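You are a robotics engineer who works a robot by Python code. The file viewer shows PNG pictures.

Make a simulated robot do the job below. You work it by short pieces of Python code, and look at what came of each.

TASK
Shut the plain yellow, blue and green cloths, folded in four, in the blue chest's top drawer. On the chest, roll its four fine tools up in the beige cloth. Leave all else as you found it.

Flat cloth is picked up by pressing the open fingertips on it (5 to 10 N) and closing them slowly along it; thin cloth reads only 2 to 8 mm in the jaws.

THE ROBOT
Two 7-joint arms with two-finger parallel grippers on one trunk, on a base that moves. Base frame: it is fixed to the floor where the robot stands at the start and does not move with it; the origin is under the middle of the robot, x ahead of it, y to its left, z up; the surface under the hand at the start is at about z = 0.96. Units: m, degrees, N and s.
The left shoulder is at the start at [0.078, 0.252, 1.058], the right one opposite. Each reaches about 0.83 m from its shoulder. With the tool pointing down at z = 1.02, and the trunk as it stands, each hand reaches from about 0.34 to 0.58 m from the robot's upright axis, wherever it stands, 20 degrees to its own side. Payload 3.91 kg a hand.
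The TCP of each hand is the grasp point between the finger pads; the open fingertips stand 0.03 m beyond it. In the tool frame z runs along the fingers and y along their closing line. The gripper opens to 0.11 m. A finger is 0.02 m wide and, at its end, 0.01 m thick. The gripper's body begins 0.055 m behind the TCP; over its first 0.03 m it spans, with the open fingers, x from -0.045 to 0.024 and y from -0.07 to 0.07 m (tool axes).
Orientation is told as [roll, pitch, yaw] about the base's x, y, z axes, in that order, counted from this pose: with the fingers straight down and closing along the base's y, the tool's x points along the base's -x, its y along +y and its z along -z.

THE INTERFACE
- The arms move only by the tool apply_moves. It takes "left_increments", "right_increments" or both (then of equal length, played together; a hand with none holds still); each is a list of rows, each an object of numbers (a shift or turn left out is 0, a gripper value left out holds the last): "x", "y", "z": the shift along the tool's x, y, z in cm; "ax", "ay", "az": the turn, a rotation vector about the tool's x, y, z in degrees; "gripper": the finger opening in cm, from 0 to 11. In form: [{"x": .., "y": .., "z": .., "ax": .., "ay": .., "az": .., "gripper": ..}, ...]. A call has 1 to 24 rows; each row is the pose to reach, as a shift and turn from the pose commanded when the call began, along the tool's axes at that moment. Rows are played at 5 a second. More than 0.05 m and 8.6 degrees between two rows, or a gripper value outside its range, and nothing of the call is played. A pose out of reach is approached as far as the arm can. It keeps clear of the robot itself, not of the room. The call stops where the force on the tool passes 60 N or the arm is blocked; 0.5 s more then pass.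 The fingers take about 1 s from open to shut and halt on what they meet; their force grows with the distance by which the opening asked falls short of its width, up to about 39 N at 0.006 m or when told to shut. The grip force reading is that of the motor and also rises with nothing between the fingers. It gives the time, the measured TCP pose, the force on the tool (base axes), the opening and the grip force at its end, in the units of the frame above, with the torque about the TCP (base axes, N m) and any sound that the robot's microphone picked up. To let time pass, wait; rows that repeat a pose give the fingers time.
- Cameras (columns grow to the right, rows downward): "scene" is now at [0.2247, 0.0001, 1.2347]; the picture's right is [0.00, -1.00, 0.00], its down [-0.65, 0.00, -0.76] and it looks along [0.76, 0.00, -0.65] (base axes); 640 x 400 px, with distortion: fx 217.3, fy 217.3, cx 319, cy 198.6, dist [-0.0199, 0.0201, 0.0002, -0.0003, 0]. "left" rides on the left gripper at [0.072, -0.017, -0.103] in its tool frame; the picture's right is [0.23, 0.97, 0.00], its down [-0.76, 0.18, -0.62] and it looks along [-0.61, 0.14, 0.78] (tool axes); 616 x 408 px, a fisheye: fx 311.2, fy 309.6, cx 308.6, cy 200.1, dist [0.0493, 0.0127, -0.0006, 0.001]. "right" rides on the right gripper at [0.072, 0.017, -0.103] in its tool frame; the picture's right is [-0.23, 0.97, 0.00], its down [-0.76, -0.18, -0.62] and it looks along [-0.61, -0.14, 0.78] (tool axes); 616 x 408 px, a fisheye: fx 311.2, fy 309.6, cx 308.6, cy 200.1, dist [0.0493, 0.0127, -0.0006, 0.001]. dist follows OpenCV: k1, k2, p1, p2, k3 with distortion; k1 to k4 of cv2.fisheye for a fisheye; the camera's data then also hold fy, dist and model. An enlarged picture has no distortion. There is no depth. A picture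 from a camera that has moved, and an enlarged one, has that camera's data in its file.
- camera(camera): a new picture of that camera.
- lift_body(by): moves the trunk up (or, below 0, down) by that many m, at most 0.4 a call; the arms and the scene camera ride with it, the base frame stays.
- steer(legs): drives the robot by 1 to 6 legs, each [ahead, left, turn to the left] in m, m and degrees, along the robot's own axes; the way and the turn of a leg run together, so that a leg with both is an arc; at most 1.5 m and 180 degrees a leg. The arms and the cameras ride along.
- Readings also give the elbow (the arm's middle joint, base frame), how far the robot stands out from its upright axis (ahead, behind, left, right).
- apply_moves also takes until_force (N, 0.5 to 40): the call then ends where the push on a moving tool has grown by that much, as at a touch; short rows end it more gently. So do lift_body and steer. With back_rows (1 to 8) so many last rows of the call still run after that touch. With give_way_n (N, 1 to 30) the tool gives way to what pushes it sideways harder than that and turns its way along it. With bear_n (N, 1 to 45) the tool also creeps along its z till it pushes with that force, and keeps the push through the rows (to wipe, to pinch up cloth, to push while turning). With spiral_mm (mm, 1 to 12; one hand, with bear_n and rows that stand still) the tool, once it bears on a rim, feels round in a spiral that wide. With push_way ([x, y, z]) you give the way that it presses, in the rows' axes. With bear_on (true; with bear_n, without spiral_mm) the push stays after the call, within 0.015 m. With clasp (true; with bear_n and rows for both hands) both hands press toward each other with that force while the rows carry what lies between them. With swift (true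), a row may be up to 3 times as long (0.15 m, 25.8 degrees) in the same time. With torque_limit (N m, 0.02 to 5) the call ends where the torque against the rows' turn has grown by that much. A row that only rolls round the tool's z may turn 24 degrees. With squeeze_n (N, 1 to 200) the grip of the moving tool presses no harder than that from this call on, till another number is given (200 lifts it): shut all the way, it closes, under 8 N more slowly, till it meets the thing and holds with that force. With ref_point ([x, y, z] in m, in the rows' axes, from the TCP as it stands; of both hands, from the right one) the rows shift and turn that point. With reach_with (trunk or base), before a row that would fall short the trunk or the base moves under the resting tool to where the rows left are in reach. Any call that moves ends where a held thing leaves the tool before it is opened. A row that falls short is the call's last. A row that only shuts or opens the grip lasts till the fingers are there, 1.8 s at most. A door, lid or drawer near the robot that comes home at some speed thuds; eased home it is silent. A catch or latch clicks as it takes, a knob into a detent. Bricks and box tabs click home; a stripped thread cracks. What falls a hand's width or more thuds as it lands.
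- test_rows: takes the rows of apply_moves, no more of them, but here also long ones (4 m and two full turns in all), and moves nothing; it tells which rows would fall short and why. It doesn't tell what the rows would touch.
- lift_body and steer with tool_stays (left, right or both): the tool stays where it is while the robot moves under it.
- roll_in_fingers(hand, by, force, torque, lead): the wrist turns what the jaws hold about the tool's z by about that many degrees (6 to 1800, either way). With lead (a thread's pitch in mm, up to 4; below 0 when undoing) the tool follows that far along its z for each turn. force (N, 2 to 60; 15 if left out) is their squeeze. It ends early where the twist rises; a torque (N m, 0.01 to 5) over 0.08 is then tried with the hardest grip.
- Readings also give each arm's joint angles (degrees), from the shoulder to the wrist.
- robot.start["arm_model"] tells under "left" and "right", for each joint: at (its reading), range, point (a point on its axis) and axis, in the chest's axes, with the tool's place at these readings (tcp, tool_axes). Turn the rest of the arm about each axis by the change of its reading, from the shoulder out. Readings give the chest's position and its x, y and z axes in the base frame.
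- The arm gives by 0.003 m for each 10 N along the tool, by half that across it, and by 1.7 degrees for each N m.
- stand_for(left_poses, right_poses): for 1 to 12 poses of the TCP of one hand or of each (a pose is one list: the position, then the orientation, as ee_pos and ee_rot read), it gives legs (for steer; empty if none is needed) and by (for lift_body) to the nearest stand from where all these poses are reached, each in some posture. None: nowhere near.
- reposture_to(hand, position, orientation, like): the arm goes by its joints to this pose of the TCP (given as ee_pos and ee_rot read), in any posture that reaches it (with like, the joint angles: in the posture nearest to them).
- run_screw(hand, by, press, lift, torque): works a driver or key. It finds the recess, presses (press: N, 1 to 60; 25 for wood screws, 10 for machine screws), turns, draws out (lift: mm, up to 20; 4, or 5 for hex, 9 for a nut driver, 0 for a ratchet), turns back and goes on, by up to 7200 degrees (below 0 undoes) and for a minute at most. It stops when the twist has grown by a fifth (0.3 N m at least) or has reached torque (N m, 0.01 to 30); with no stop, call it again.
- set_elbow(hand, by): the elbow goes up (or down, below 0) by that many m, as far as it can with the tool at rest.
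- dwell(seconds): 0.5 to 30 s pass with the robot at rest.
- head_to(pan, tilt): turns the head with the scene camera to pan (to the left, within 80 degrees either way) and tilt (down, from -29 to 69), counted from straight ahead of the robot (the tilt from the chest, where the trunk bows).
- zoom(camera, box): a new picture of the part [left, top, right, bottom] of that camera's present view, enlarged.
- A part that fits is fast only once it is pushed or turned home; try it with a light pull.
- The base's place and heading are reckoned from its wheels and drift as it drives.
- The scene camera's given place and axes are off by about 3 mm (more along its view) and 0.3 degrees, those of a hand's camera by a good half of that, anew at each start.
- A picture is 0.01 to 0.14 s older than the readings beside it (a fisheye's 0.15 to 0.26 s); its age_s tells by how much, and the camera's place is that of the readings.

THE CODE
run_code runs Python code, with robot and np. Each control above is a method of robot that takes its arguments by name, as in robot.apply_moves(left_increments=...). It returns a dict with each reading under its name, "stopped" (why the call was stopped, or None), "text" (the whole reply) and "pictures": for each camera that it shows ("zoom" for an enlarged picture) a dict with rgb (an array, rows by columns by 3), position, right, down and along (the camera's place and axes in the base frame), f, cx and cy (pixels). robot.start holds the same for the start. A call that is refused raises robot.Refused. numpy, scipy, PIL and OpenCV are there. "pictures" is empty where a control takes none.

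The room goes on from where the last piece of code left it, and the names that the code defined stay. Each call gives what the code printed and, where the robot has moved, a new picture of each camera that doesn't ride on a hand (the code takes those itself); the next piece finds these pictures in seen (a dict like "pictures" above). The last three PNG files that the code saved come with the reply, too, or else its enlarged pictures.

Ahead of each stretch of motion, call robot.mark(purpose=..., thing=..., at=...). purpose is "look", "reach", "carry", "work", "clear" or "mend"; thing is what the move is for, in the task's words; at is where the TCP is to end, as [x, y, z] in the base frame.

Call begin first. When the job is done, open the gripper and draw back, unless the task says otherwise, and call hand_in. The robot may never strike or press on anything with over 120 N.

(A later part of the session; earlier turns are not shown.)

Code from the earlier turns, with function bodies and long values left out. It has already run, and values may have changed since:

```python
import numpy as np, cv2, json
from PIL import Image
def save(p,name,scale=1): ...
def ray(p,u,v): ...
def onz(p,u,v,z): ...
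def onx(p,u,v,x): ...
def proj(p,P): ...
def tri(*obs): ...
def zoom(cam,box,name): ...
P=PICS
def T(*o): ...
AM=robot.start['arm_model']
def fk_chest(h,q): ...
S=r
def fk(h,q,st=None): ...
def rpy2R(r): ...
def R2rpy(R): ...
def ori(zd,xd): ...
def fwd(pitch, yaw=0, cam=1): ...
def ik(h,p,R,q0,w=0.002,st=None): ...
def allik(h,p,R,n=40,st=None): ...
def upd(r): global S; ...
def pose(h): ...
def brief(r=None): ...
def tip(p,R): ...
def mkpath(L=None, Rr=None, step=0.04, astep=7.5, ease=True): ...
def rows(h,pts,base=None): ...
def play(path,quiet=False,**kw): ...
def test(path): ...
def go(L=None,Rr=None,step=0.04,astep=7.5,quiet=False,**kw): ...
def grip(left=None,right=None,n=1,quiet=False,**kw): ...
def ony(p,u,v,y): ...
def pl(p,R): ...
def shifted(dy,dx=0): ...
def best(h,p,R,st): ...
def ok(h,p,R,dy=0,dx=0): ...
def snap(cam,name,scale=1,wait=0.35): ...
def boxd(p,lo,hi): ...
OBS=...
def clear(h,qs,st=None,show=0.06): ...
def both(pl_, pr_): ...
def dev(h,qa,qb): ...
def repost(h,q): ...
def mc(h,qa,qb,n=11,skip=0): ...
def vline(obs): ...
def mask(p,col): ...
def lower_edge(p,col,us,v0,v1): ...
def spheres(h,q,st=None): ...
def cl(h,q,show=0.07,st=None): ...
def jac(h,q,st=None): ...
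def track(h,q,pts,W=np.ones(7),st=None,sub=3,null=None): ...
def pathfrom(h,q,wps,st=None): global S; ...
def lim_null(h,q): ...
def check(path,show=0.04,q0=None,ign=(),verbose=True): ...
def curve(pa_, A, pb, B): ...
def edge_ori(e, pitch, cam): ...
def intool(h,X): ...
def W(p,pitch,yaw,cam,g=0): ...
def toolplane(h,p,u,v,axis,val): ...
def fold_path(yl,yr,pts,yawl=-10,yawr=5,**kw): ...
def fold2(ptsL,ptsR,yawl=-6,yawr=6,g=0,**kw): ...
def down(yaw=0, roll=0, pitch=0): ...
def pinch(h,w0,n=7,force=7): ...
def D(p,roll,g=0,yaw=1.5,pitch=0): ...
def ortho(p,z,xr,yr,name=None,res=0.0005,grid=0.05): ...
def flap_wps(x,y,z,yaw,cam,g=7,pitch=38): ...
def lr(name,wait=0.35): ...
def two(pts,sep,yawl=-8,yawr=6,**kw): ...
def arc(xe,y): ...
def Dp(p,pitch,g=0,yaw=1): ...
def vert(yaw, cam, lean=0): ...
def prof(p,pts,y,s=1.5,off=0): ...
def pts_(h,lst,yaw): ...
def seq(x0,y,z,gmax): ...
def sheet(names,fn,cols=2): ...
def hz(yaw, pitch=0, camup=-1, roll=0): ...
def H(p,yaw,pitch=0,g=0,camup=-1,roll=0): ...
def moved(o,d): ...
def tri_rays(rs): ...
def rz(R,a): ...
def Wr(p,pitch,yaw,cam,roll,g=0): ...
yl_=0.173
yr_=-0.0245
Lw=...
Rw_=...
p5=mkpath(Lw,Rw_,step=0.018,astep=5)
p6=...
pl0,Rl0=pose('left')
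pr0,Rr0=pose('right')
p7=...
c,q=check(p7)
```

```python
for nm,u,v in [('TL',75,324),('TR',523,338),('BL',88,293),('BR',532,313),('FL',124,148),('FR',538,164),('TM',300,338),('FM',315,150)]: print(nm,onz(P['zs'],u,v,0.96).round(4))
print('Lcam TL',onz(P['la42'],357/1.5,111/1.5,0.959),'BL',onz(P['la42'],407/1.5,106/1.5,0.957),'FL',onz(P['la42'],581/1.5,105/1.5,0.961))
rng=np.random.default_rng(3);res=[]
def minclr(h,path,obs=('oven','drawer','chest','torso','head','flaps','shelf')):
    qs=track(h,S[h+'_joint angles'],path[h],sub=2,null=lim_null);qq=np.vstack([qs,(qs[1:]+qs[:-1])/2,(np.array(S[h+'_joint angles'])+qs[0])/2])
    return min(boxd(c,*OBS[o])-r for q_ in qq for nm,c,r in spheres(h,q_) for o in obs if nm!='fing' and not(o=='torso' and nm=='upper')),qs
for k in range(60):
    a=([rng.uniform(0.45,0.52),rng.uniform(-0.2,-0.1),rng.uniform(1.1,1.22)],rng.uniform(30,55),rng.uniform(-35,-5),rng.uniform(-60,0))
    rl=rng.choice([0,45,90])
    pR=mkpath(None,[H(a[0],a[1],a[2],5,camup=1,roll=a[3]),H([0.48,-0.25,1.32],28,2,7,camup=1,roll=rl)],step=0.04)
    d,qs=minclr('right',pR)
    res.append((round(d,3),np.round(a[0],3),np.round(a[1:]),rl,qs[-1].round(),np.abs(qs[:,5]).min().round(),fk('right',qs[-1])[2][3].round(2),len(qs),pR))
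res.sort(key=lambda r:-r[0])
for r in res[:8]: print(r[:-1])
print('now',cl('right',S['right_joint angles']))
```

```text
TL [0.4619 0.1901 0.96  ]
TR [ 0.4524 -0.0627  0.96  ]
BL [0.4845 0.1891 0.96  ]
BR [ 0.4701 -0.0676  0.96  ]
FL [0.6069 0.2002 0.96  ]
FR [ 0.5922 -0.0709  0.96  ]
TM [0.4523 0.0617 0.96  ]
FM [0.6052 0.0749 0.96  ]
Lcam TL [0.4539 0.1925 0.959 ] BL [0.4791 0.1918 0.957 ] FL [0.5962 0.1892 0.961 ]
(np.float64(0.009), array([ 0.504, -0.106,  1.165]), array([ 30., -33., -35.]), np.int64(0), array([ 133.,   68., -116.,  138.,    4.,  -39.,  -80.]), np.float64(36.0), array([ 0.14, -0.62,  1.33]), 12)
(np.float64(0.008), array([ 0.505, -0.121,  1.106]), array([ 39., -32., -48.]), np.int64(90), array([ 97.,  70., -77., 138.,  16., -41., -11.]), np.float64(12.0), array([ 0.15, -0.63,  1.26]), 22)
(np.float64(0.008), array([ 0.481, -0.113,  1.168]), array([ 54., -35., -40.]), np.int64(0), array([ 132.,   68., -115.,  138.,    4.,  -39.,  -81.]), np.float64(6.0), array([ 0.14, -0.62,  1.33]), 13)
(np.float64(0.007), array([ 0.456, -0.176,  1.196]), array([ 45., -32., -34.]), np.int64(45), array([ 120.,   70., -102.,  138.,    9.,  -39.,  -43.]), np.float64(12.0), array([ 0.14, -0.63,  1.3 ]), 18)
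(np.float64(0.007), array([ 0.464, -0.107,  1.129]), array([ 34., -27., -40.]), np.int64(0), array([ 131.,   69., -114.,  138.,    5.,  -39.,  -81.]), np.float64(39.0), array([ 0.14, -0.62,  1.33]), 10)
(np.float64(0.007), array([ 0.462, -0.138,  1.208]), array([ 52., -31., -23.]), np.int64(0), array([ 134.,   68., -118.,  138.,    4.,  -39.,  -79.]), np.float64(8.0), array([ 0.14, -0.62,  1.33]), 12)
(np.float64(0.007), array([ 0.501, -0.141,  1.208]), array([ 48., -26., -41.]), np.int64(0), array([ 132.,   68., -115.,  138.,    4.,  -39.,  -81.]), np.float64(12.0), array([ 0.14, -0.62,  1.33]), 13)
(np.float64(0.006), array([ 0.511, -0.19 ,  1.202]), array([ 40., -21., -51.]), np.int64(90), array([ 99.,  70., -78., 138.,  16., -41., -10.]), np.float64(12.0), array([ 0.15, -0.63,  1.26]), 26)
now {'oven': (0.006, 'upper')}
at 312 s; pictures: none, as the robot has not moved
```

```python
rng=np.random.default_rng(4);res=[]
for k in range(70):
    a=([rng.uniform(0.48,0.52),rng.uniform(-0.09,-0.04),rng.uniform(1.2,1.3)],rng.uniform(20,45),rng.uniform(-45,-20),rng.uniform(-60,-20))
    b=([rng.uniform(0.48,0.53),rng.uniform(-0.24,-0.15),rng.uniform(1.3,1.36)],rng.uniform(15,40),rng.uniform(-30,0),rng.uniform(-40,10))
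    pR=mkpath(None,[H(a[0],a[1],a[2],5,camup=1,roll=a[3]),H(b[0],b[1],b[2],6,camup=1,roll=b[3]),H([0.48,-0.25,1.32],28,2,7,camup=1,roll=20)],step=0.04)
    qs=track('right',S['right_joint angles'],pR['right'],sub=2,null=lim_null);qq=np.vstack([qs[1:],(qs[2:]+qs[1:-1])/2])
    d=min(boxd(c,*OBS[o])-r for q_ in qq for nm,c,r in spheres('right',q_) for o in ('oven','head','flaps','shelf'))
    res.append((round(d,3),np.round(a[0],3),np.round(a[1:]),np.round(b[0],3),np.round(b[1:]),qs[-1].round(),np.abs(qs[:,5]).min().round(),qs[:,0].max().round(),len(qs),pR))
res.sort(key=lambda r:-r[0])
for r in res[:6]: print(r[:-1])
print(AM['right']['range'])
```

```text
(np.float64(0.053), array([ 0.49 , -0.058,  1.216]), array([ 43., -39., -60.]), array([ 0.511, -0.22 ,  1.355]), array([ 18., -15., -10.]), array([ 136.,   68., -119.,  138.,    3.,  -39.,  -58.]), np.float64(5.0), np.float64(166.0), 19)
(np.float64(0.049), array([ 0.493, -0.058,  1.257]), array([ 35., -43., -51.]), array([ 0.484, -0.206,  1.329]), array([ 18., -10., -16.]), array([ 138.,   67., -123.,  138.,    2.,  -39.,  -56.]), np.float64(0.0), np.float64(168.0), 21)
(np.float64(0.049), array([ 0.507, -0.071,  1.209]), array([ 33., -43., -55.]), array([ 0.513, -0.173,  1.337]), array([26., -5.,  3.]), array([ 130.,   69., -112.,  138.,    5.,  -39.,  -62.]), np.float64(3.0), np.float64(164.0), 17)
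(np.float64(0.047), array([ 0.486, -0.042,  1.221]), array([ 22., -29., -46.]), array([ 0.518, -0.223,  1.333]), array([ 18.,  -5., -28.]), array([ 131.,   69., -114.,  138.,    5.,  -39.,  -61.]), np.float64(39.0), np.float64(152.0), 19)
(np.float64(0.046), array([ 0.512, -0.059,  1.224]), array([ 33., -43., -32.]), array([ 0.506, -0.177,  1.305]), array([ 31., -19., -15.]), array([ 129.,   69., -112.,  138.,    6.,  -39.,  -63.]), np.float64(4.0), np.float64(168.0), 15)
(np.float64(0.045), array([ 0.518, -0.06 ,  1.226]), array([ 24., -34., -43.]), array([ 0.505, -0.193,  1.305]), array([ 21., -26.,   1.]), array([ 134.,   68., -118.,  138.,    3.,  -39.,  -59.]), np.float64(29.0), np.float64(159.0), 17)
[[-66.0, 170.0], [-23.0, 147.0], [-147.0, 147.0], [2.0, 144.0], [-164.0, 164.0], [-115.0, 115.0], [-172.0, 172.0]]
at 312 s; pictures: none, as the robot has not moved
```

```python
pR=res[3][-1];ym=0.063
pL=mkpath([Wr([0.48,0.16,1.025],-68,10,1,-15,2.8),D([0.51,0.10,1.005],0,2.3,yaw=-25),D([0.525,ym,0.977],0,2.3,yaw=1.5)],step=0.035)
pp=both(pL,pR);c,q=check(pp);test(pp)
if c>0.005:
    robot.mark(purpose='reach',thing='blue cloth',at=list(pp['left'][-1][0]))
    play(pp)
    snap('left','l43b',1.5);zoom('scene',[215,160,330,230],'zs')
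```

```text
left 19 rows; end q [ 91.  25. -90.  78.  84. -86.  55.] elbow [0.32  0.293 1.22 ] err 0.0 min|j6| 70.0 max j4 130.0 {'flaps': (0.01, 'wrist', 18)}
right 19 rows; end q [ 131.   69. -114.  138.    5.  -39.  -61.] elbow [ 0.137 -0.623  1.326] err 0.0 min|j6| 39.0 max j4 138.0 {'oven': (0.019, 'upper', 0)}
19 rows: every row is in reach
t 316.7 stopped: None base [0.0012, -0.0698, -0.0] chest [-0.0133, -0.0712, 1.2597] out [0.58, 0.28, 0.43, 0.62]
  L [0.5247 0.063  1.0067] tip [0.5245 0.0631 0.9767] z [-0.01  0.   -1.  ] x [-1.   -0.02  0.01] w 0.0239 gf 0.1 F [-0.1, -0.2, 0.0]
     q [91.8, 24.4, -90.6, 77.7, 85.3, -86.0, 54.7] elb [0.32, 0.291, 1.2219]
  R [ 0.454  -0.2641  1.3188] tip [ 0.4805 -0.2501  1.3198] z [0.88 0.47 0.03] x [ 0.13 -0.31  0.94] w 0.0698 gf 0.0 F [0.5, -1.4, -3.1]
     q [122.9, 69.5, -105.1, 138.0, 7.9, -39.5, -66.7] elb [0.14, -0.625, 1.3101]
  ! left joints allow a turn about the tool's z of: [220.0, -120.0]
  ! right joints allow a turn about the tool's z of: [350.0, -130.0]
  ! stops so far: 1
at 317 s; pictures: scene, l43b.png, zs.png
```

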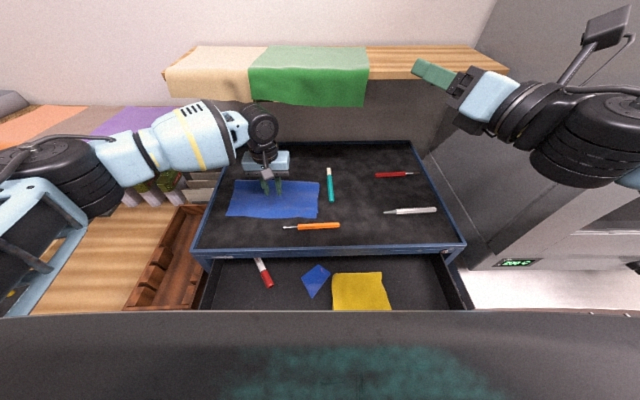

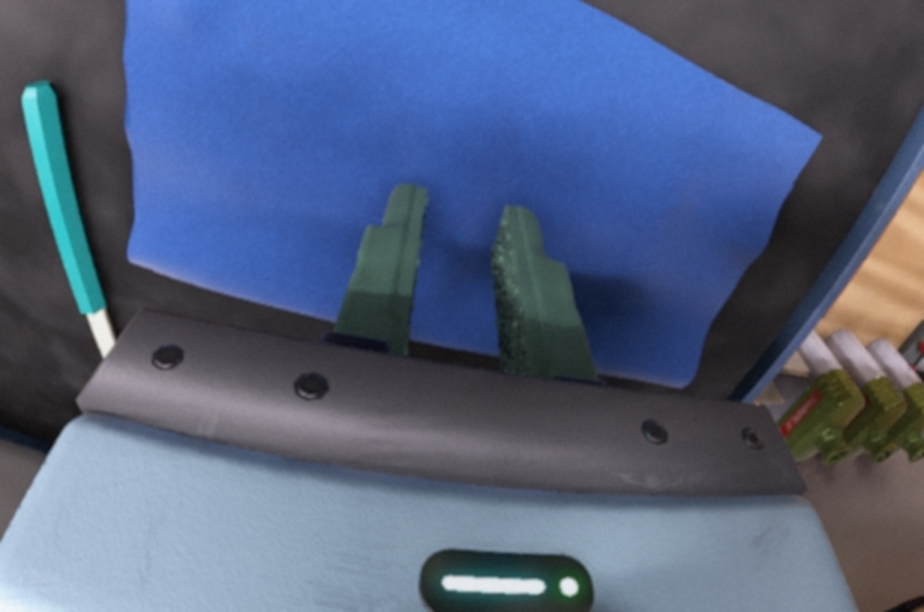

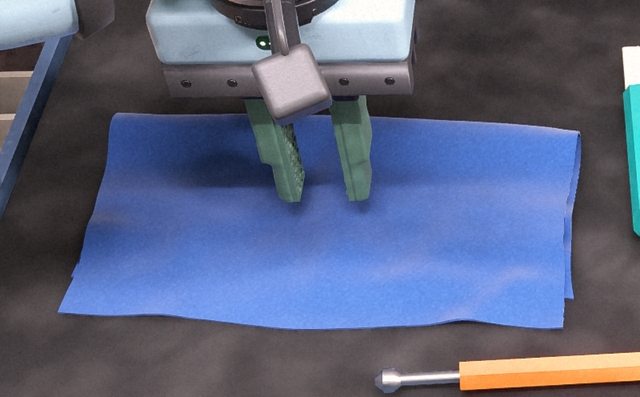

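```python
e1=[onz(P['l43b'],u/1.5,v/1.5,0.96) for u,v in [(775,225),(740,285),(822,137),(129,150),(135,205),(127,50)]];print(np.round(e1,4))
ym=(e1[0][1]+e1[1][1]+e1[3][1]+e1[4][1])/4;print(ym)
ym=float(np.clip(ym,0.058,0.066))
r=go([D([0.525,ym,0.953],0,2.3,yaw=1.5)],step=0.005,until_force=3,quiet=True)
pinch('left',2.3,4,8)
snap('left','l44b',1.5); zoom('scene',[215,160,330,230],'zs')
```

```text
[[ 0.4977  0.1894  0.96  ]
 [ 0.5294  0.1912  0.96  ]
 [ 0.4568  0.1876  0.96  ]
 [ 0.5276 -0.0664  0.96  ]
 [ 0.5519 -0.0668  0.96  ]
 [ 0.4893 -0.0642  0.96  ]]
0.061856569456801166
ENDED EARLY stopped in row 6 (left hand): the force on the tool changed by as much as was asked; the commanded pose now lies on the row's line, as far along as the tool got 0.00514584974132008
t 319.8 stopped: None base [0.0012, -0.0698, -0.0] chest [-0.0136, -0.071, 1.2594] out [0.58, 0.28, 0.43, 0.62]
  L [0.5253 0.0621 0.9875] tip [0.5255 0.0621 0.9575] z [ 0.01  0.   -1.  ] x [-1.   -0.03 -0.01] w 0.0 gf 30.3 F [-0.7, 1.3, 6.9]
     q [89.8, 24.2, -90.9, 77.4, 83.3, -84.0, 55.4] elb [0.319, 0.29, 1.211]
  R [ 0.4538 -0.264   1.3185] tip [ 0.4803 -0.25    1.3195] z [0.88 0.47 0.03] x [ 0.13 -0.31  0.94] w 0.0698 gf 0.1 F [0.4, -1.3, -2.8]
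     q [122.8, 69.5, -105.1, 137.9, 7.9, -39.5, -66.6] elb [0.14, -0.625, 1.3101]
  ! left joints allow a turn about the tool's z of: [220.0, -120.0]
  ! stops so far: 1
at 320 s; pictures: scene, l44b.png, zs.png
```

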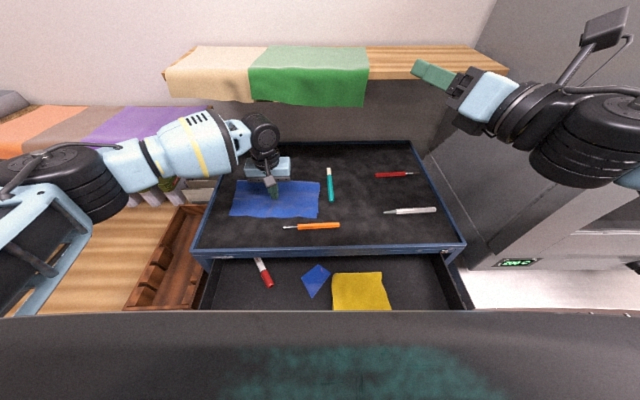

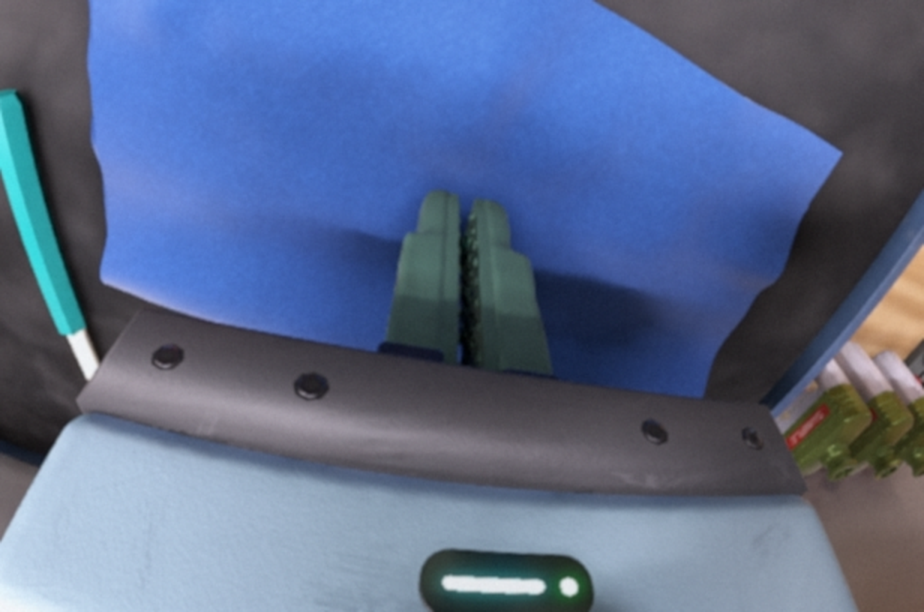

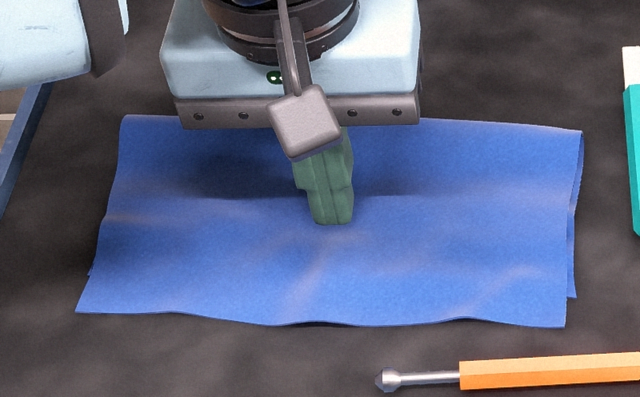

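```python
e1=[onz(P['l44b'],u/1.5,v/1.5,0.96) for u,v in [(800,222),(757,295),(842,153),(97,150),(104,215),(90,50)]];print(np.round(e1,4))
yc=float(np.mean([e1[3][1],e1[4][1]])+0.1168-0.0008);print(yc)
robot.mark(purpose='reach',thing='blue cloth',at=[0.526,yc,0.987])
go([D([0.5255,0.061,0.968],0,0.3),D([0.526,yc,0.970],0,3.7),D([0.526,yc,0.964],0,3.7)],step=0.007,quiet=True)
r=go([D([0.526,yc,0.953],0,3.7,yaw=1.5)],step=0.005,until_force=3,quiet=True)
pinch('left',3.7,5,8)
snap('left','l45b',1.5); zoom('scene',[215,160,330,230],'zs')
```

```text
[[ 0.4867  0.1789  0.96  ]
 [ 0.5213  0.1822  0.96  ]
 [ 0.4574  0.1786  0.96  ]
 [ 0.5221 -0.0671  0.96  ]
 [ 0.5486 -0.0689  0.96  ]
 [ 0.4877 -0.0659  0.96  ]]
0.04796876802884572
ENDED EARLY stopped in row 2 (left hand): the force on the tool changed by as much as was asked; the commanded pose now lies on the row's line, as far along as the tool got 0.004908384281342462
t 325.0 stopped: None base [0.0012, -0.0698, -0.0] chest [-0.0137, -0.0711, 1.2595] out [0.58, 0.28, 0.42, 0.62]
  L [0.526  0.0474 0.9878] tip [0.526  0.0472 0.9578] z [ 0.   -0.01 -1.  ] x [-1.   -0.03  0.  ] w 0.0025 gf 39.0 F [0.7, 0.0, 7.9]
     q [89.3, 22.0, -90.1, 75.7, 83.2, -84.6, 55.5] elb [0.3231, 0.2782, 1.209]
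  R [ 0.4536 -0.2642  1.3188] tip [ 0.4801 -0.2502  1.3198] z [0.88 0.47 0.03] x [ 0.13 -0.31  0.94] w 0.0698 gf 0.1 F [0.4, -1.3, -3.4]
     q [122.8, 69.5, -105.1, 138.0, 7.9, -39.5, -66.7] elb [0.14, -0.625, 1.3101]
  ! left joints allow a turn about the tool's z of: [220.0, -120.0]
  ! stops so far: 1
at 325 s; pictures: scene, l45b.png, zs.png
```

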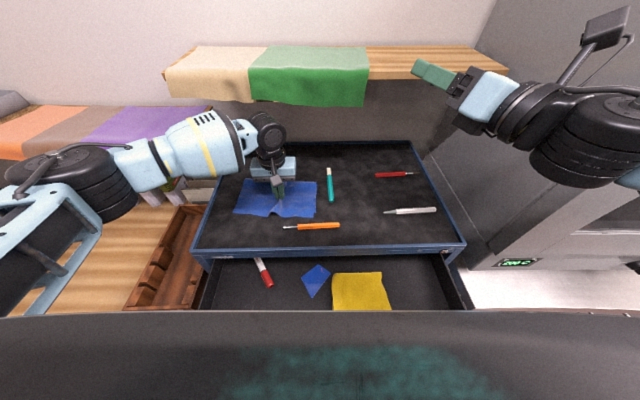

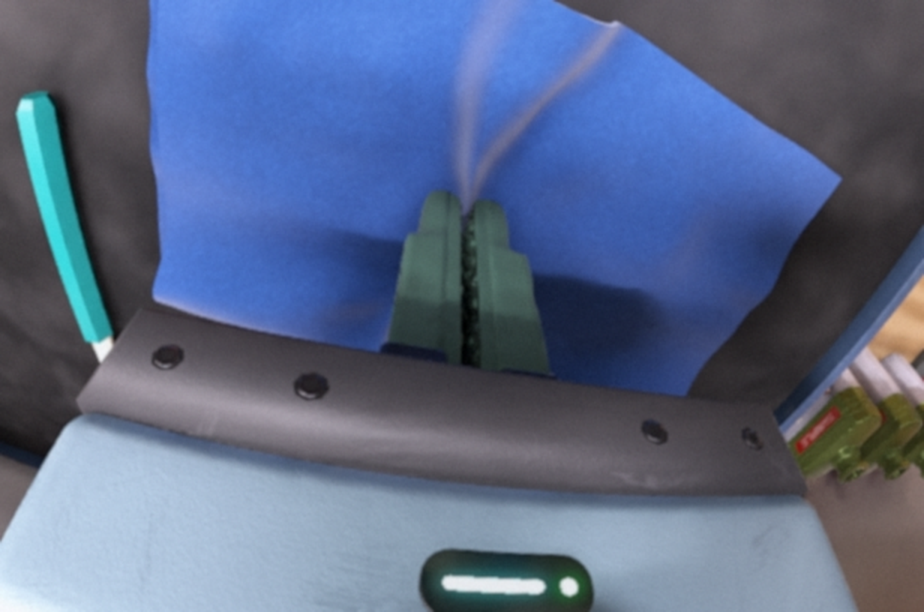

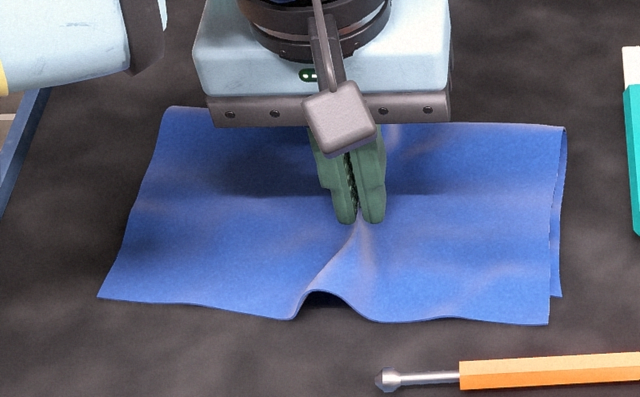

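```python
robot.mark(purpose='work',thing='blue cloth',at=[0.505,yc,1.04])
r=go([D([0.522,yc,0.975],0,0),D([0.505,yc,1.01],0,0)],step=0.009)
snap('left','l46b',1.5); zoom('scene',[230,160,320,230],'zs')
```

```text
t 326.9 stopped: None base [0.0012, -0.0698, -0.0] chest [-0.0132, -0.0711, 1.2595] out [0.56, 0.28, 0.43, 0.62]
  L [0.5052 0.0481 1.0364] tip [0.5051 0.0482 1.0064] z [-0.  0. -1.] x [-1.   -0.03  0.  ] w 0.0025 gf 39.0 F [-0.2, -0.2, -0.4]
     q [92.9, 24.9, -87.6, 83.6, 85.4, -90.0, 60.1] elb [0.3201, 0.294, 1.2301]
  R [ 0.454  -0.2641  1.319 ] tip [ 0.4805 -0.2501  1.32  ] z [0.88 0.47 0.03] x [ 0.13 -0.31  0.94] w 0.0698 gf 0.1 F [0.4, -1.5, -2.9]
     q [122.9, 69.5, -105.1, 138.0, 7.9, -39.5, -66.7] elb [0.14, -0.625, 1.3101]
  ! left joints allow a turn about the tool's z of: [230.0, -110.0]
  ! stops so far: 1
at 327 s; pictures: scene, l46b.png, zs.png
```

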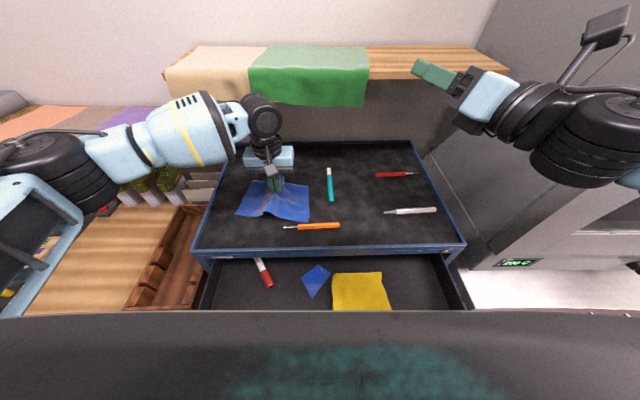

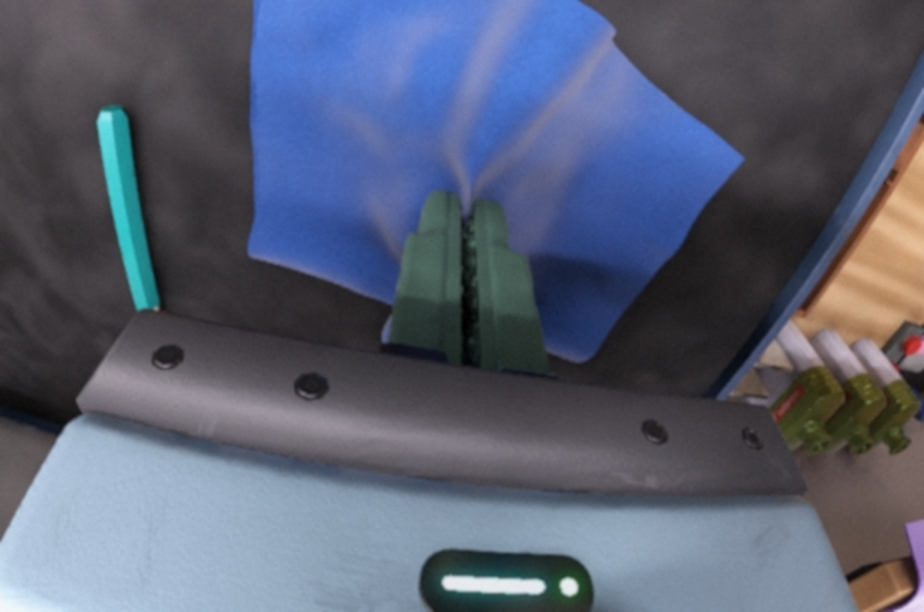

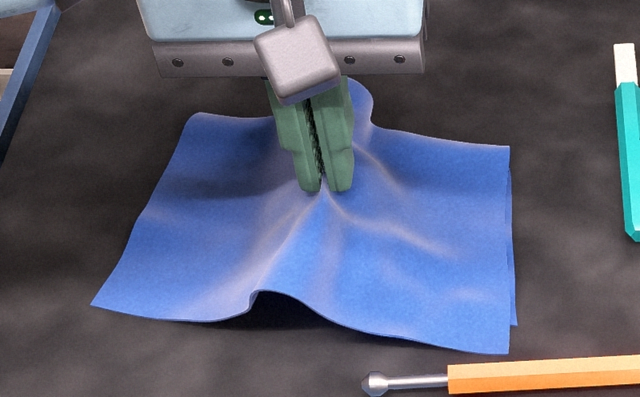

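```python
p=zoom('scene',[255,198,295,226],'zs2');Image.fromarray((255*(p['rgb']/255)**0.5).astype(np.uint8)).save('zs2.png')
print('arch',T(('zs',262,292,1),('l46b',612,36,1.5)))
print('TL',onz(P['zs'],91,304,0.96),'TR',onz(P['zs'],508,353,0.96),'BR',onz(P['zs'],517,324,0.958),'FL',onz(P['zs'],192,114,0.96),'FR',onz(P['zs'],509,147,0.96))
```

```text
arch (array([0.4347, 0.0679, 1.0123]), [0.0021, 0.0021])
TL [0.4683 0.1657 0.96  ] TR [ 0.4389 -0.0412  0.96  ] BR [ 0.4578 -0.0448  0.958 ] FL [0.6052 0.1442 0.96  ] FR [ 0.5788 -0.0369  0.96  ]
at 327 s; pictures: zs2.png
```

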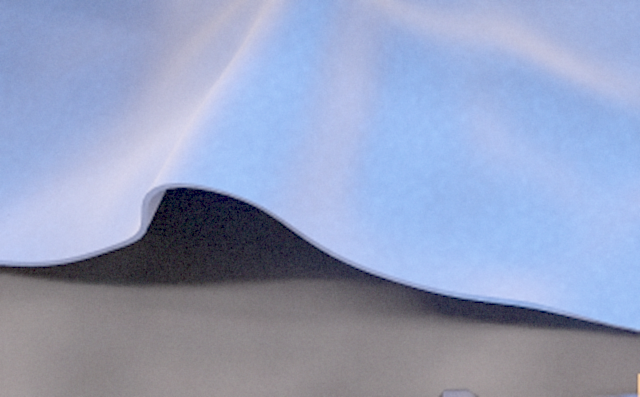

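```python
r=go([D([0.492,yc,1.042],0,0)],step=0.010)
snap('left','l47b',1.5); zoom('scene',[235,160,315,230],'zs');p=zoom('scene',[250,190,295,226],'zs2');Image.fromarray((255*(p['rgb']/255)**0.5).astype(np.uint8)).save('zs2.png')
```

```text
t 328.3 stopped: None base [0.0012, -0.0698, -0.0] chest [-0.0132, -0.071, 1.2595] out [0.54, 0.28, 0.44, 0.62]
  L [0.4914 0.0479 1.0717] tip [0.4913 0.048  1.0417] z [-0.  0. -1.] x [-1.   -0.03  0.  ] w 0.0025 gf 39.2 F [-0.1, -0.2, -0.5]
     q [95.8, 26.3, -86.0, 87.7, 87.9, -93.1, 62.8] elb [0.3181, 0.302, 1.2471]
  R [ 0.4541 -0.2641  1.3188] tip [ 0.4806 -0.2501  1.3198] z [0.88 0.47 0.03] x [ 0.13 -0.31  0.94] w 0.0698 gf 0.1 F [0.3, -1.7, -3.1]
     q [122.9, 69.5, -105.1, 138.0, 7.9, -39.5, -66.7] elb [0.14, -0.625, 1.3101]
  ! left joints allow a turn about the tool's z of: [230.0, -110.0]
  ! stops so far: 1
at 328 s; pictures: scene, l47b.png, zs.png, zs2.png
```

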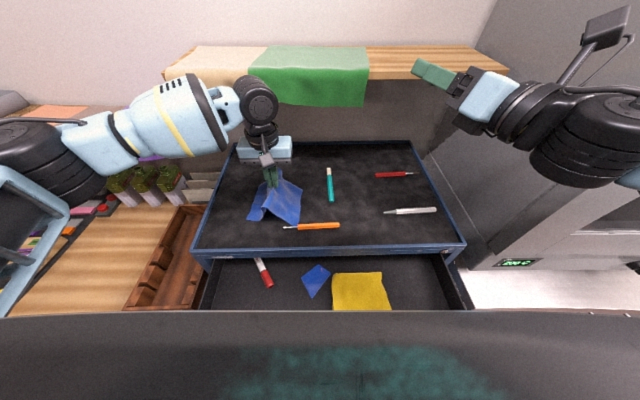

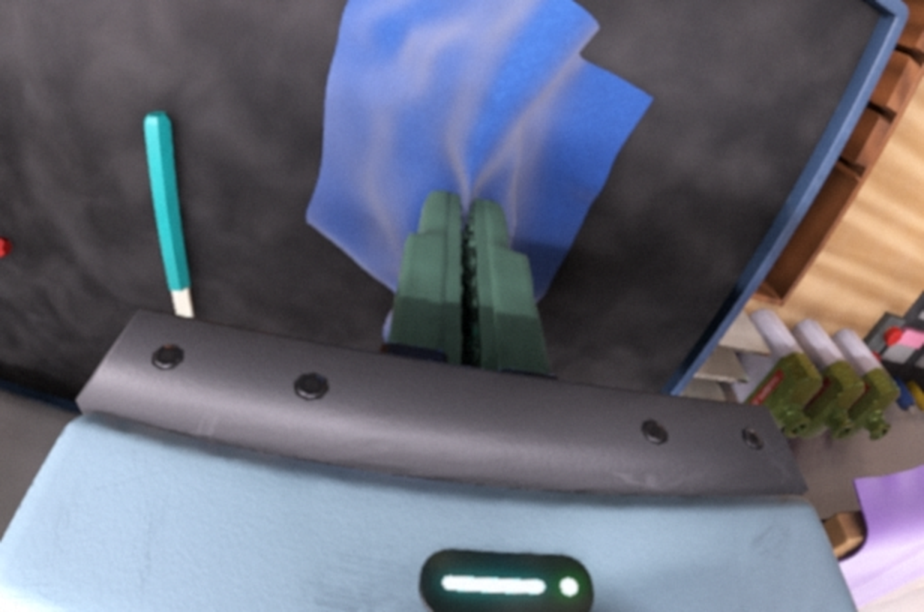

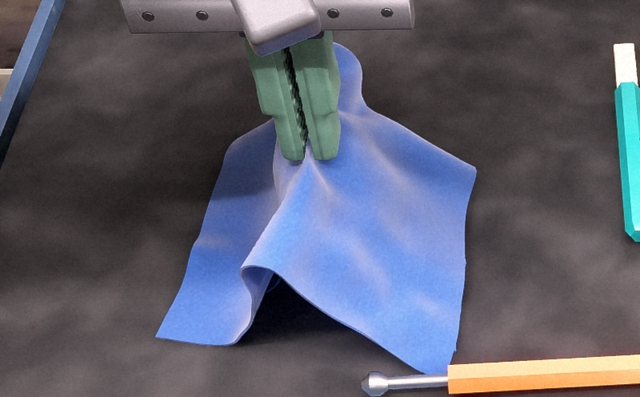

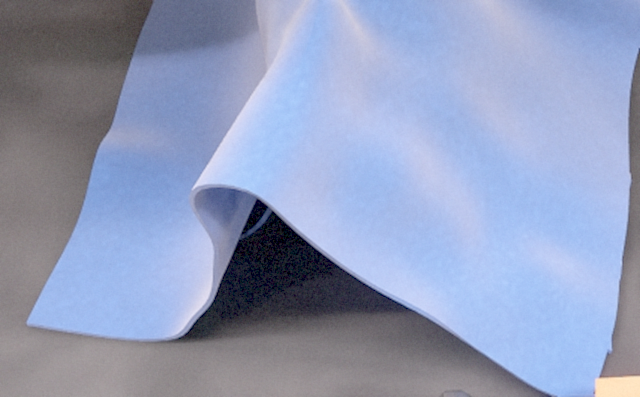

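```python
r=go([D([0.484,yc,1.075],0,0)],step=0.011)
snap('left','l48b',1.5); zoom('scene',[235,150,315,230],'zs');p=zoom('scene',[245,185,300,228],'zs2');Image.fromarray((255*(p['rgb']/255)**0.5).astype(np.uint8)).save('zs2.png')
```

```text
t 329.6 stopped: None base [0.0012, -0.0698, -0.0] chest [-0.0131, -0.071, 1.2595] out [0.53, 0.28, 0.45, 0.62]
  L [0.4845 0.0485 1.1046] tip [0.4845 0.0483 1.0746] z [-0.   -0.01 -1.  ] x [-1.   -0.03  0.  ] w 0.0025 gf 38.6 F [0.0, 0.0, -0.5]
     q [98.2, 27.1, -83.8, 89.4, 90.4, -96.1, 63.9] elb [0.316, 0.3061, 1.2612]
  R [ 0.4541 -0.2641  1.3187] tip [ 0.4806 -0.2501  1.3197] z [0.88 0.47 0.03] x [ 0.13 -0.31  0.94] w 0.0698 gf 0.0 F [0.3, -1.5, -2.9]
     q [122.9, 69.5, -105.1, 138.0, 7.9, -39.5, -66.7] elb [0.14, -0.625, 1.3101]
  ! left joints allow a turn about the tool's z of: [230.0, -100.0]
  ! stops so far: 1
at 331 s; pictures: scene, l48b.png, zs.png, zs2.png
```

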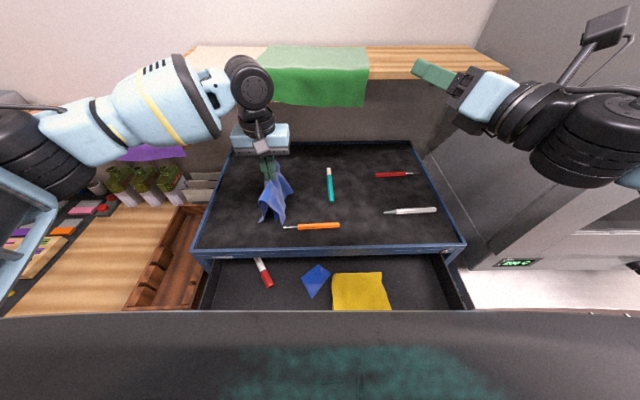

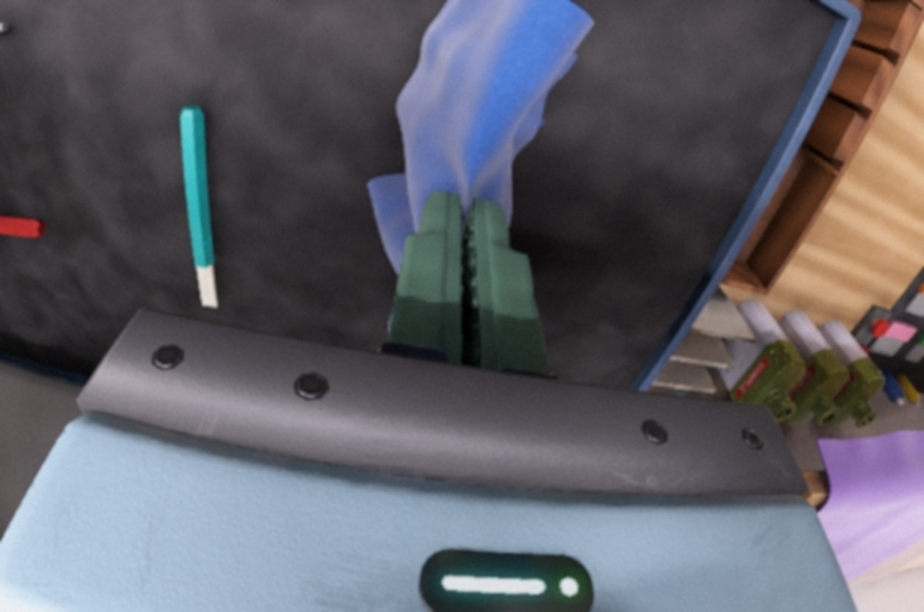

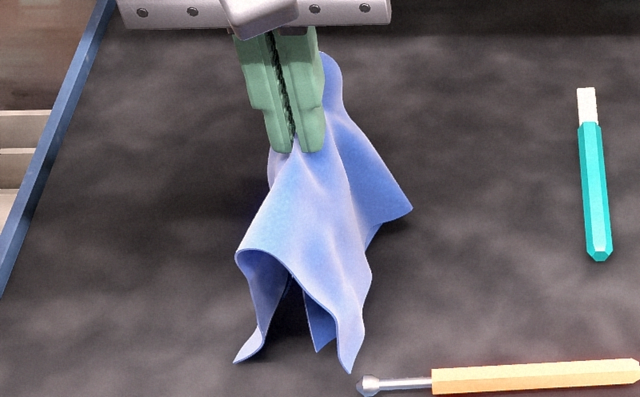

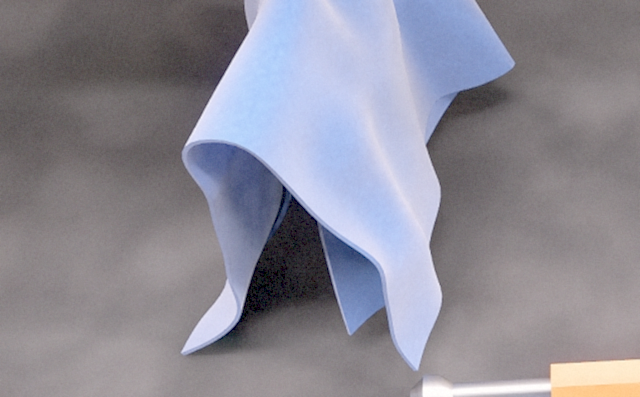

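```python
sp=snap('scene','s48',2,0)
for nm,u,v,z in [('yel far R',763,543,0.858),('yel near R',782,618,0.858),('yel far L',666,547,0.858),('wall base far',872,518,0.85),('wall base near',899,617,0.85),('wall top far',882,508,0.927),('wall top near',935,615,0.927)]: print(nm,onz(sp,u/2,v/2,z).round(3))
for yend in (-0.355,-0.385):
    pc=mkpath([D([0.478,0.045,1.105],4),D([0.455,0.03,1.128],14),D([0.38,-0.03,1.135],38),D([0.29,-0.09,1.12],56),D([0.28,-0.19,1.075],60),D([0.28,yend,1.065],60)],step=0.03,astep=7)
    c,q=check(pc);test(pc)
```

```text
yel far R [ 0.346 -0.244  0.858]
yel near R [ 0.25  -0.249  0.858]
yel far L [ 0.34  -0.109  0.858]
wall base far [ 0.387 -0.413  0.85 ]
wall base near [ 0.253 -0.399  0.85 ]
wall top far [ 0.362 -0.386  0.927]
wall top near [ 0.234 -0.396  0.927]
left 20 rows; end q [ 69.  -3. -80. 103.  50. -48. 104.] elbow [0.298 0.134 1.1  ] err 0.0 min|j6| 47.0 max j4 137.0 {}
20 rows: every row is in reach
left 21 rows; end q [ 69.  -8. -80.  97.  50. -47. 104.] elbow [0.294 0.105 1.104] err 0.0 min|j6| 47.0 max j4 137.0 {}
21 rows: every row is in reach
at 331 s; pictures: scene, s48.png
```

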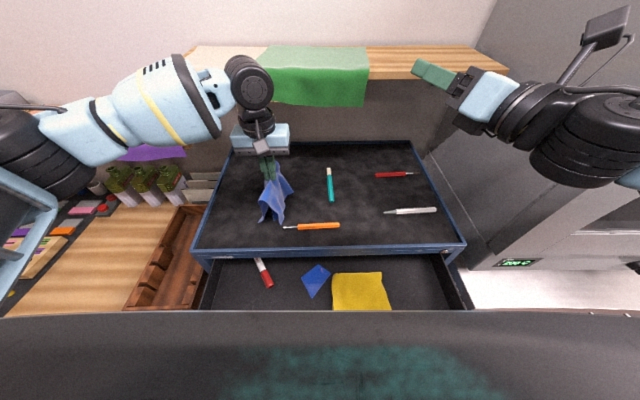

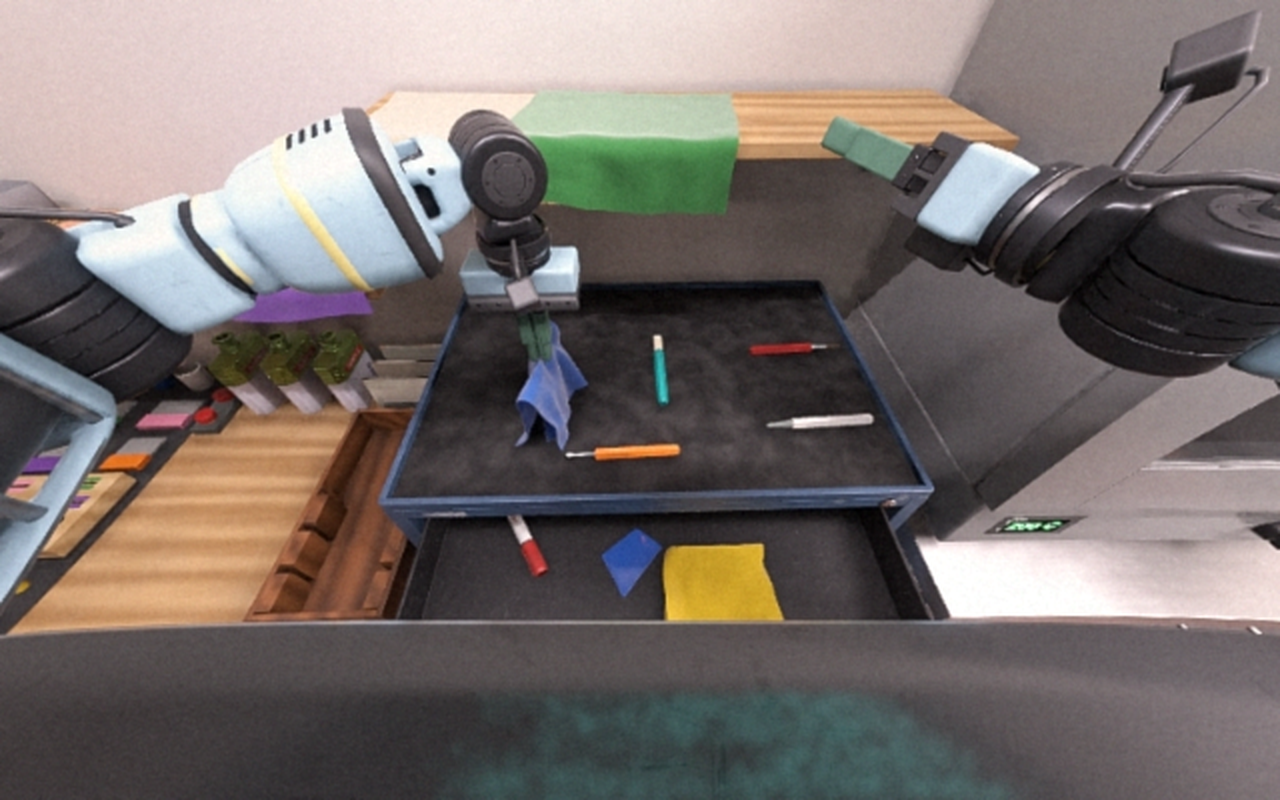

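```python
pc=mkpath([D([0.478,0.045,1.105],4),D([0.455,0.03,1.128],14),D([0.38,-0.03,1.135],38),D([0.29,-0.09,1.12],56),D([0.28,-0.19,1.085],60),D([0.28,-0.33,1.075],60),D([0.28,-0.37,1.075],60)],step=[0.02,0.025,0.03,0.03,0.03,0.03,0.014],astep=6.5)
c,q=check(pc)
robot.mark(purpose='carry',thing='blue cloth',at=list(pc['left'][-1][0]))
play(pc)
snap('scene','s49',2,0.6);snap('left','l49b',1.5,0);zoom('scene',[380,200,540,320],'zs')
```

```text
left 23 rows; end q [ 70.  -6. -80. 101.  51. -48. 105.] elbow [0.3   0.119 1.109] err 0.0 min|j6| 48.0 max j4 137.0 {}
t 335.8 stopped: None base [0.0012, -0.0698, -0.0] chest [-0.0134, -0.071, 1.2596] out [0.5, 0.28, 0.31, 0.62]
  L [ 0.2774 -0.3432  1.0894] tip [ 0.278  -0.3691  1.0744] z [ 0.02 -0.86 -0.5 ] x [-1.   -0.02 -0.01] w 0.0025 gf 39.4 F [0.0, -1.9, 0.1]
     q [70.4, -5.6, -79.8, 100.9, 51.0, -47.9, 104.5] elb [0.2999, 0.1191, 1.11]
  R [ 0.4541 -0.2639  1.3187] tip [ 0.4806 -0.2499  1.3197] z [0.88 0.47 0.03] x [ 0.13 -0.31  0.94] w 0.0698 gf 0.0 F [0.2, -1.5, -2.8]
     q [122.8, 69.5, -105.1, 137.9, 7.8, -39.5, -66.6] elb [0.14, -0.625, 1.3101]
  ! left joints allow a turn about the tool's z of: [220.0, -80.0]
  ! stops so far: 1
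at 337 s; pictures: scene, s49.png, l49b.png, zs.png
```

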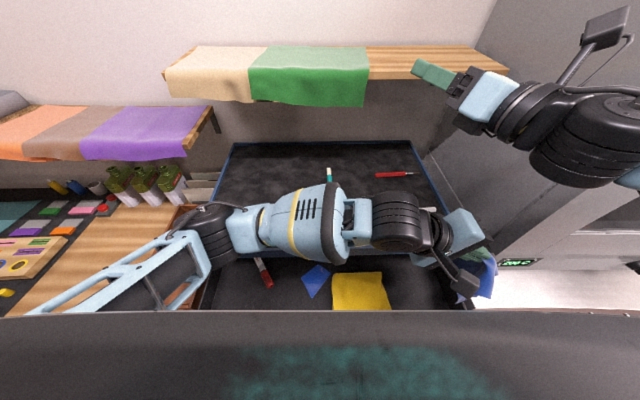

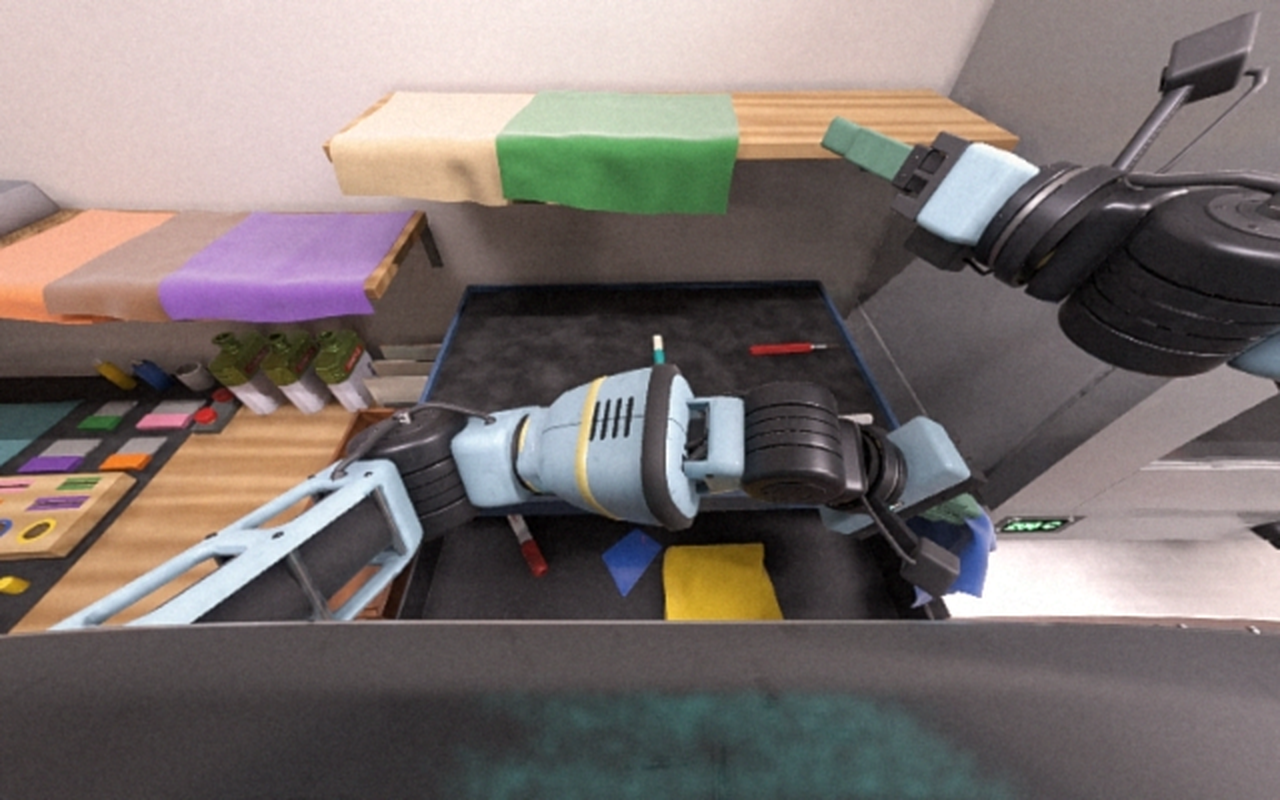

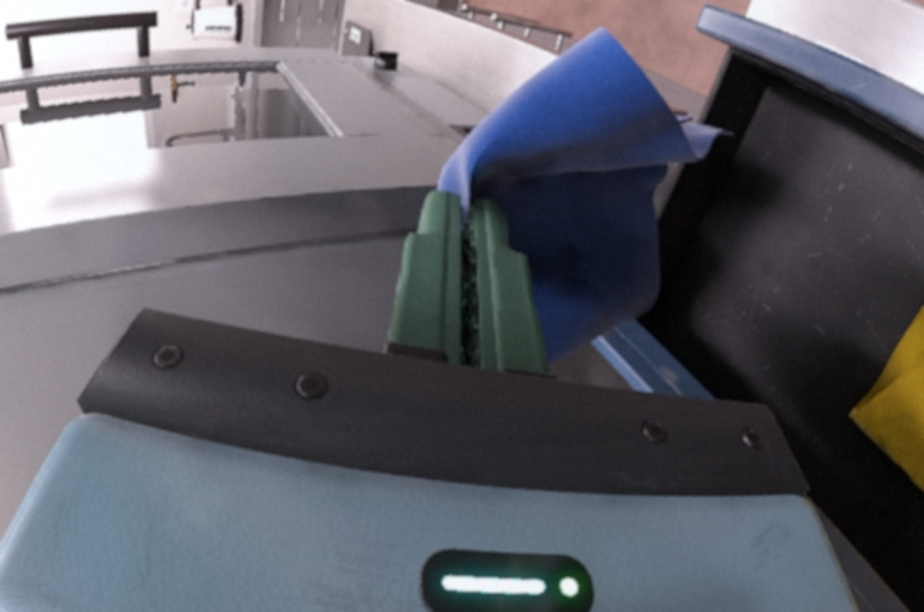

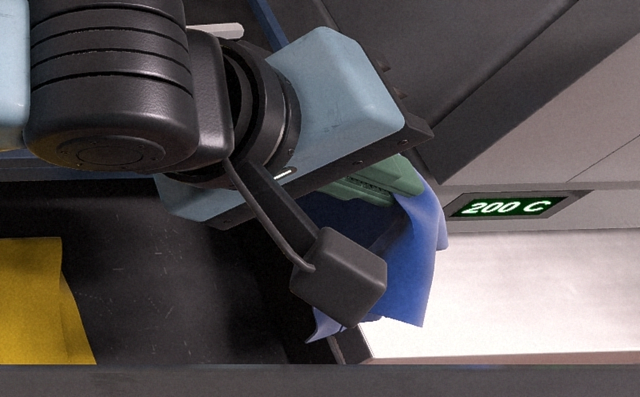

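```python
zoom('left',[340,0,520,250],'zl')
print('near crest',T(('l49b',603,28,1.5),('zs',423,326,1)))
print('low corner',T(('l49b',732,133,1.5),('zs',305,343,1)))
print('other corner',T(('l49b',680,112,1.5),('zs',383,318,1)))
for u,v in [(658,290),(640,315),(560,357)]:
    o,d=ray(P['l49b'],u/1.5,v/1.5);print([(o+d*(x-o[0])/d[0]).round(3) for x in (0.31,0.33,0.345)])
```

```text
near crest (array([ 0.2073, -0.3473,  1.069 ]), [0.0018, 0.0018])
low corner (array([ 0.2304, -0.3532,  0.9621]), [0.0024, 0.0024])
other corner (array([ 0.2133, -0.3227,  1.0713]), [0.0066, 0.0066])
[array([ 0.31 , -0.349,  0.965]), array([ 0.33 , -0.364,  0.93 ]), array([ 0.345, -0.376,  0.904])]
[array([ 0.31 , -0.338,  0.992]), array([ 0.33 , -0.351,  0.962]), array([ 0.345, -0.362,  0.939])]
[array([ 0.31 , -0.33 ,  1.047]), array([ 0.33 , -0.343,  1.027]), array([ 0.345, -0.352,  1.012])]
at 337 s; pictures: zl.png
```

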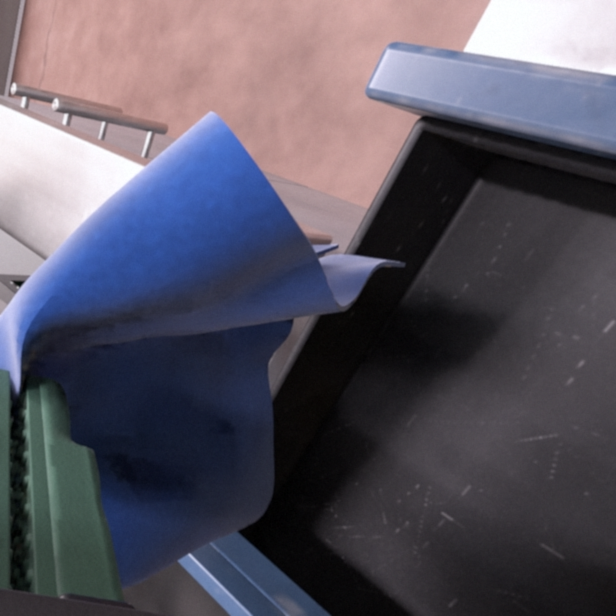

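```python
for rl in (40,46,52):
    pd_=mkpath([D([0.281,-0.372,1.02],(60+rl)/2),D([0.281,-0.378,0.975],rl)],step=0.014,astep=4)
    print(rl);c,q=check(pd_);test(pd_)
```

```text
40
left 8 rows; end q [ 73. -14. -88.  86.  58. -57. 101.] elbow [0.292 0.071 1.123] err 0.0 min|j6| 49.0 max j4 100.0 {}
8 rows: every row is in reach
46
left 8 rows; end q [ 70. -11. -87.  89.  54. -51. 101.] elbow [0.289 0.088 1.105] err 0.0 min|j6| 48.0 max j4 100.0 {}
8 rows: every row is in reach
52
left 8 rows; end q [ 66.  -8. -87.  91.  50. -46. 101.] elbow [0.284 0.103 1.088] err 0.0 min|j6| 46.0 max j4 100.0 {'chest': (0.036, 'body', 7), 'drawer': (0.036, 'body', 7)}
8 rows: every row is in reach
at 337 s; pictures: scene
```

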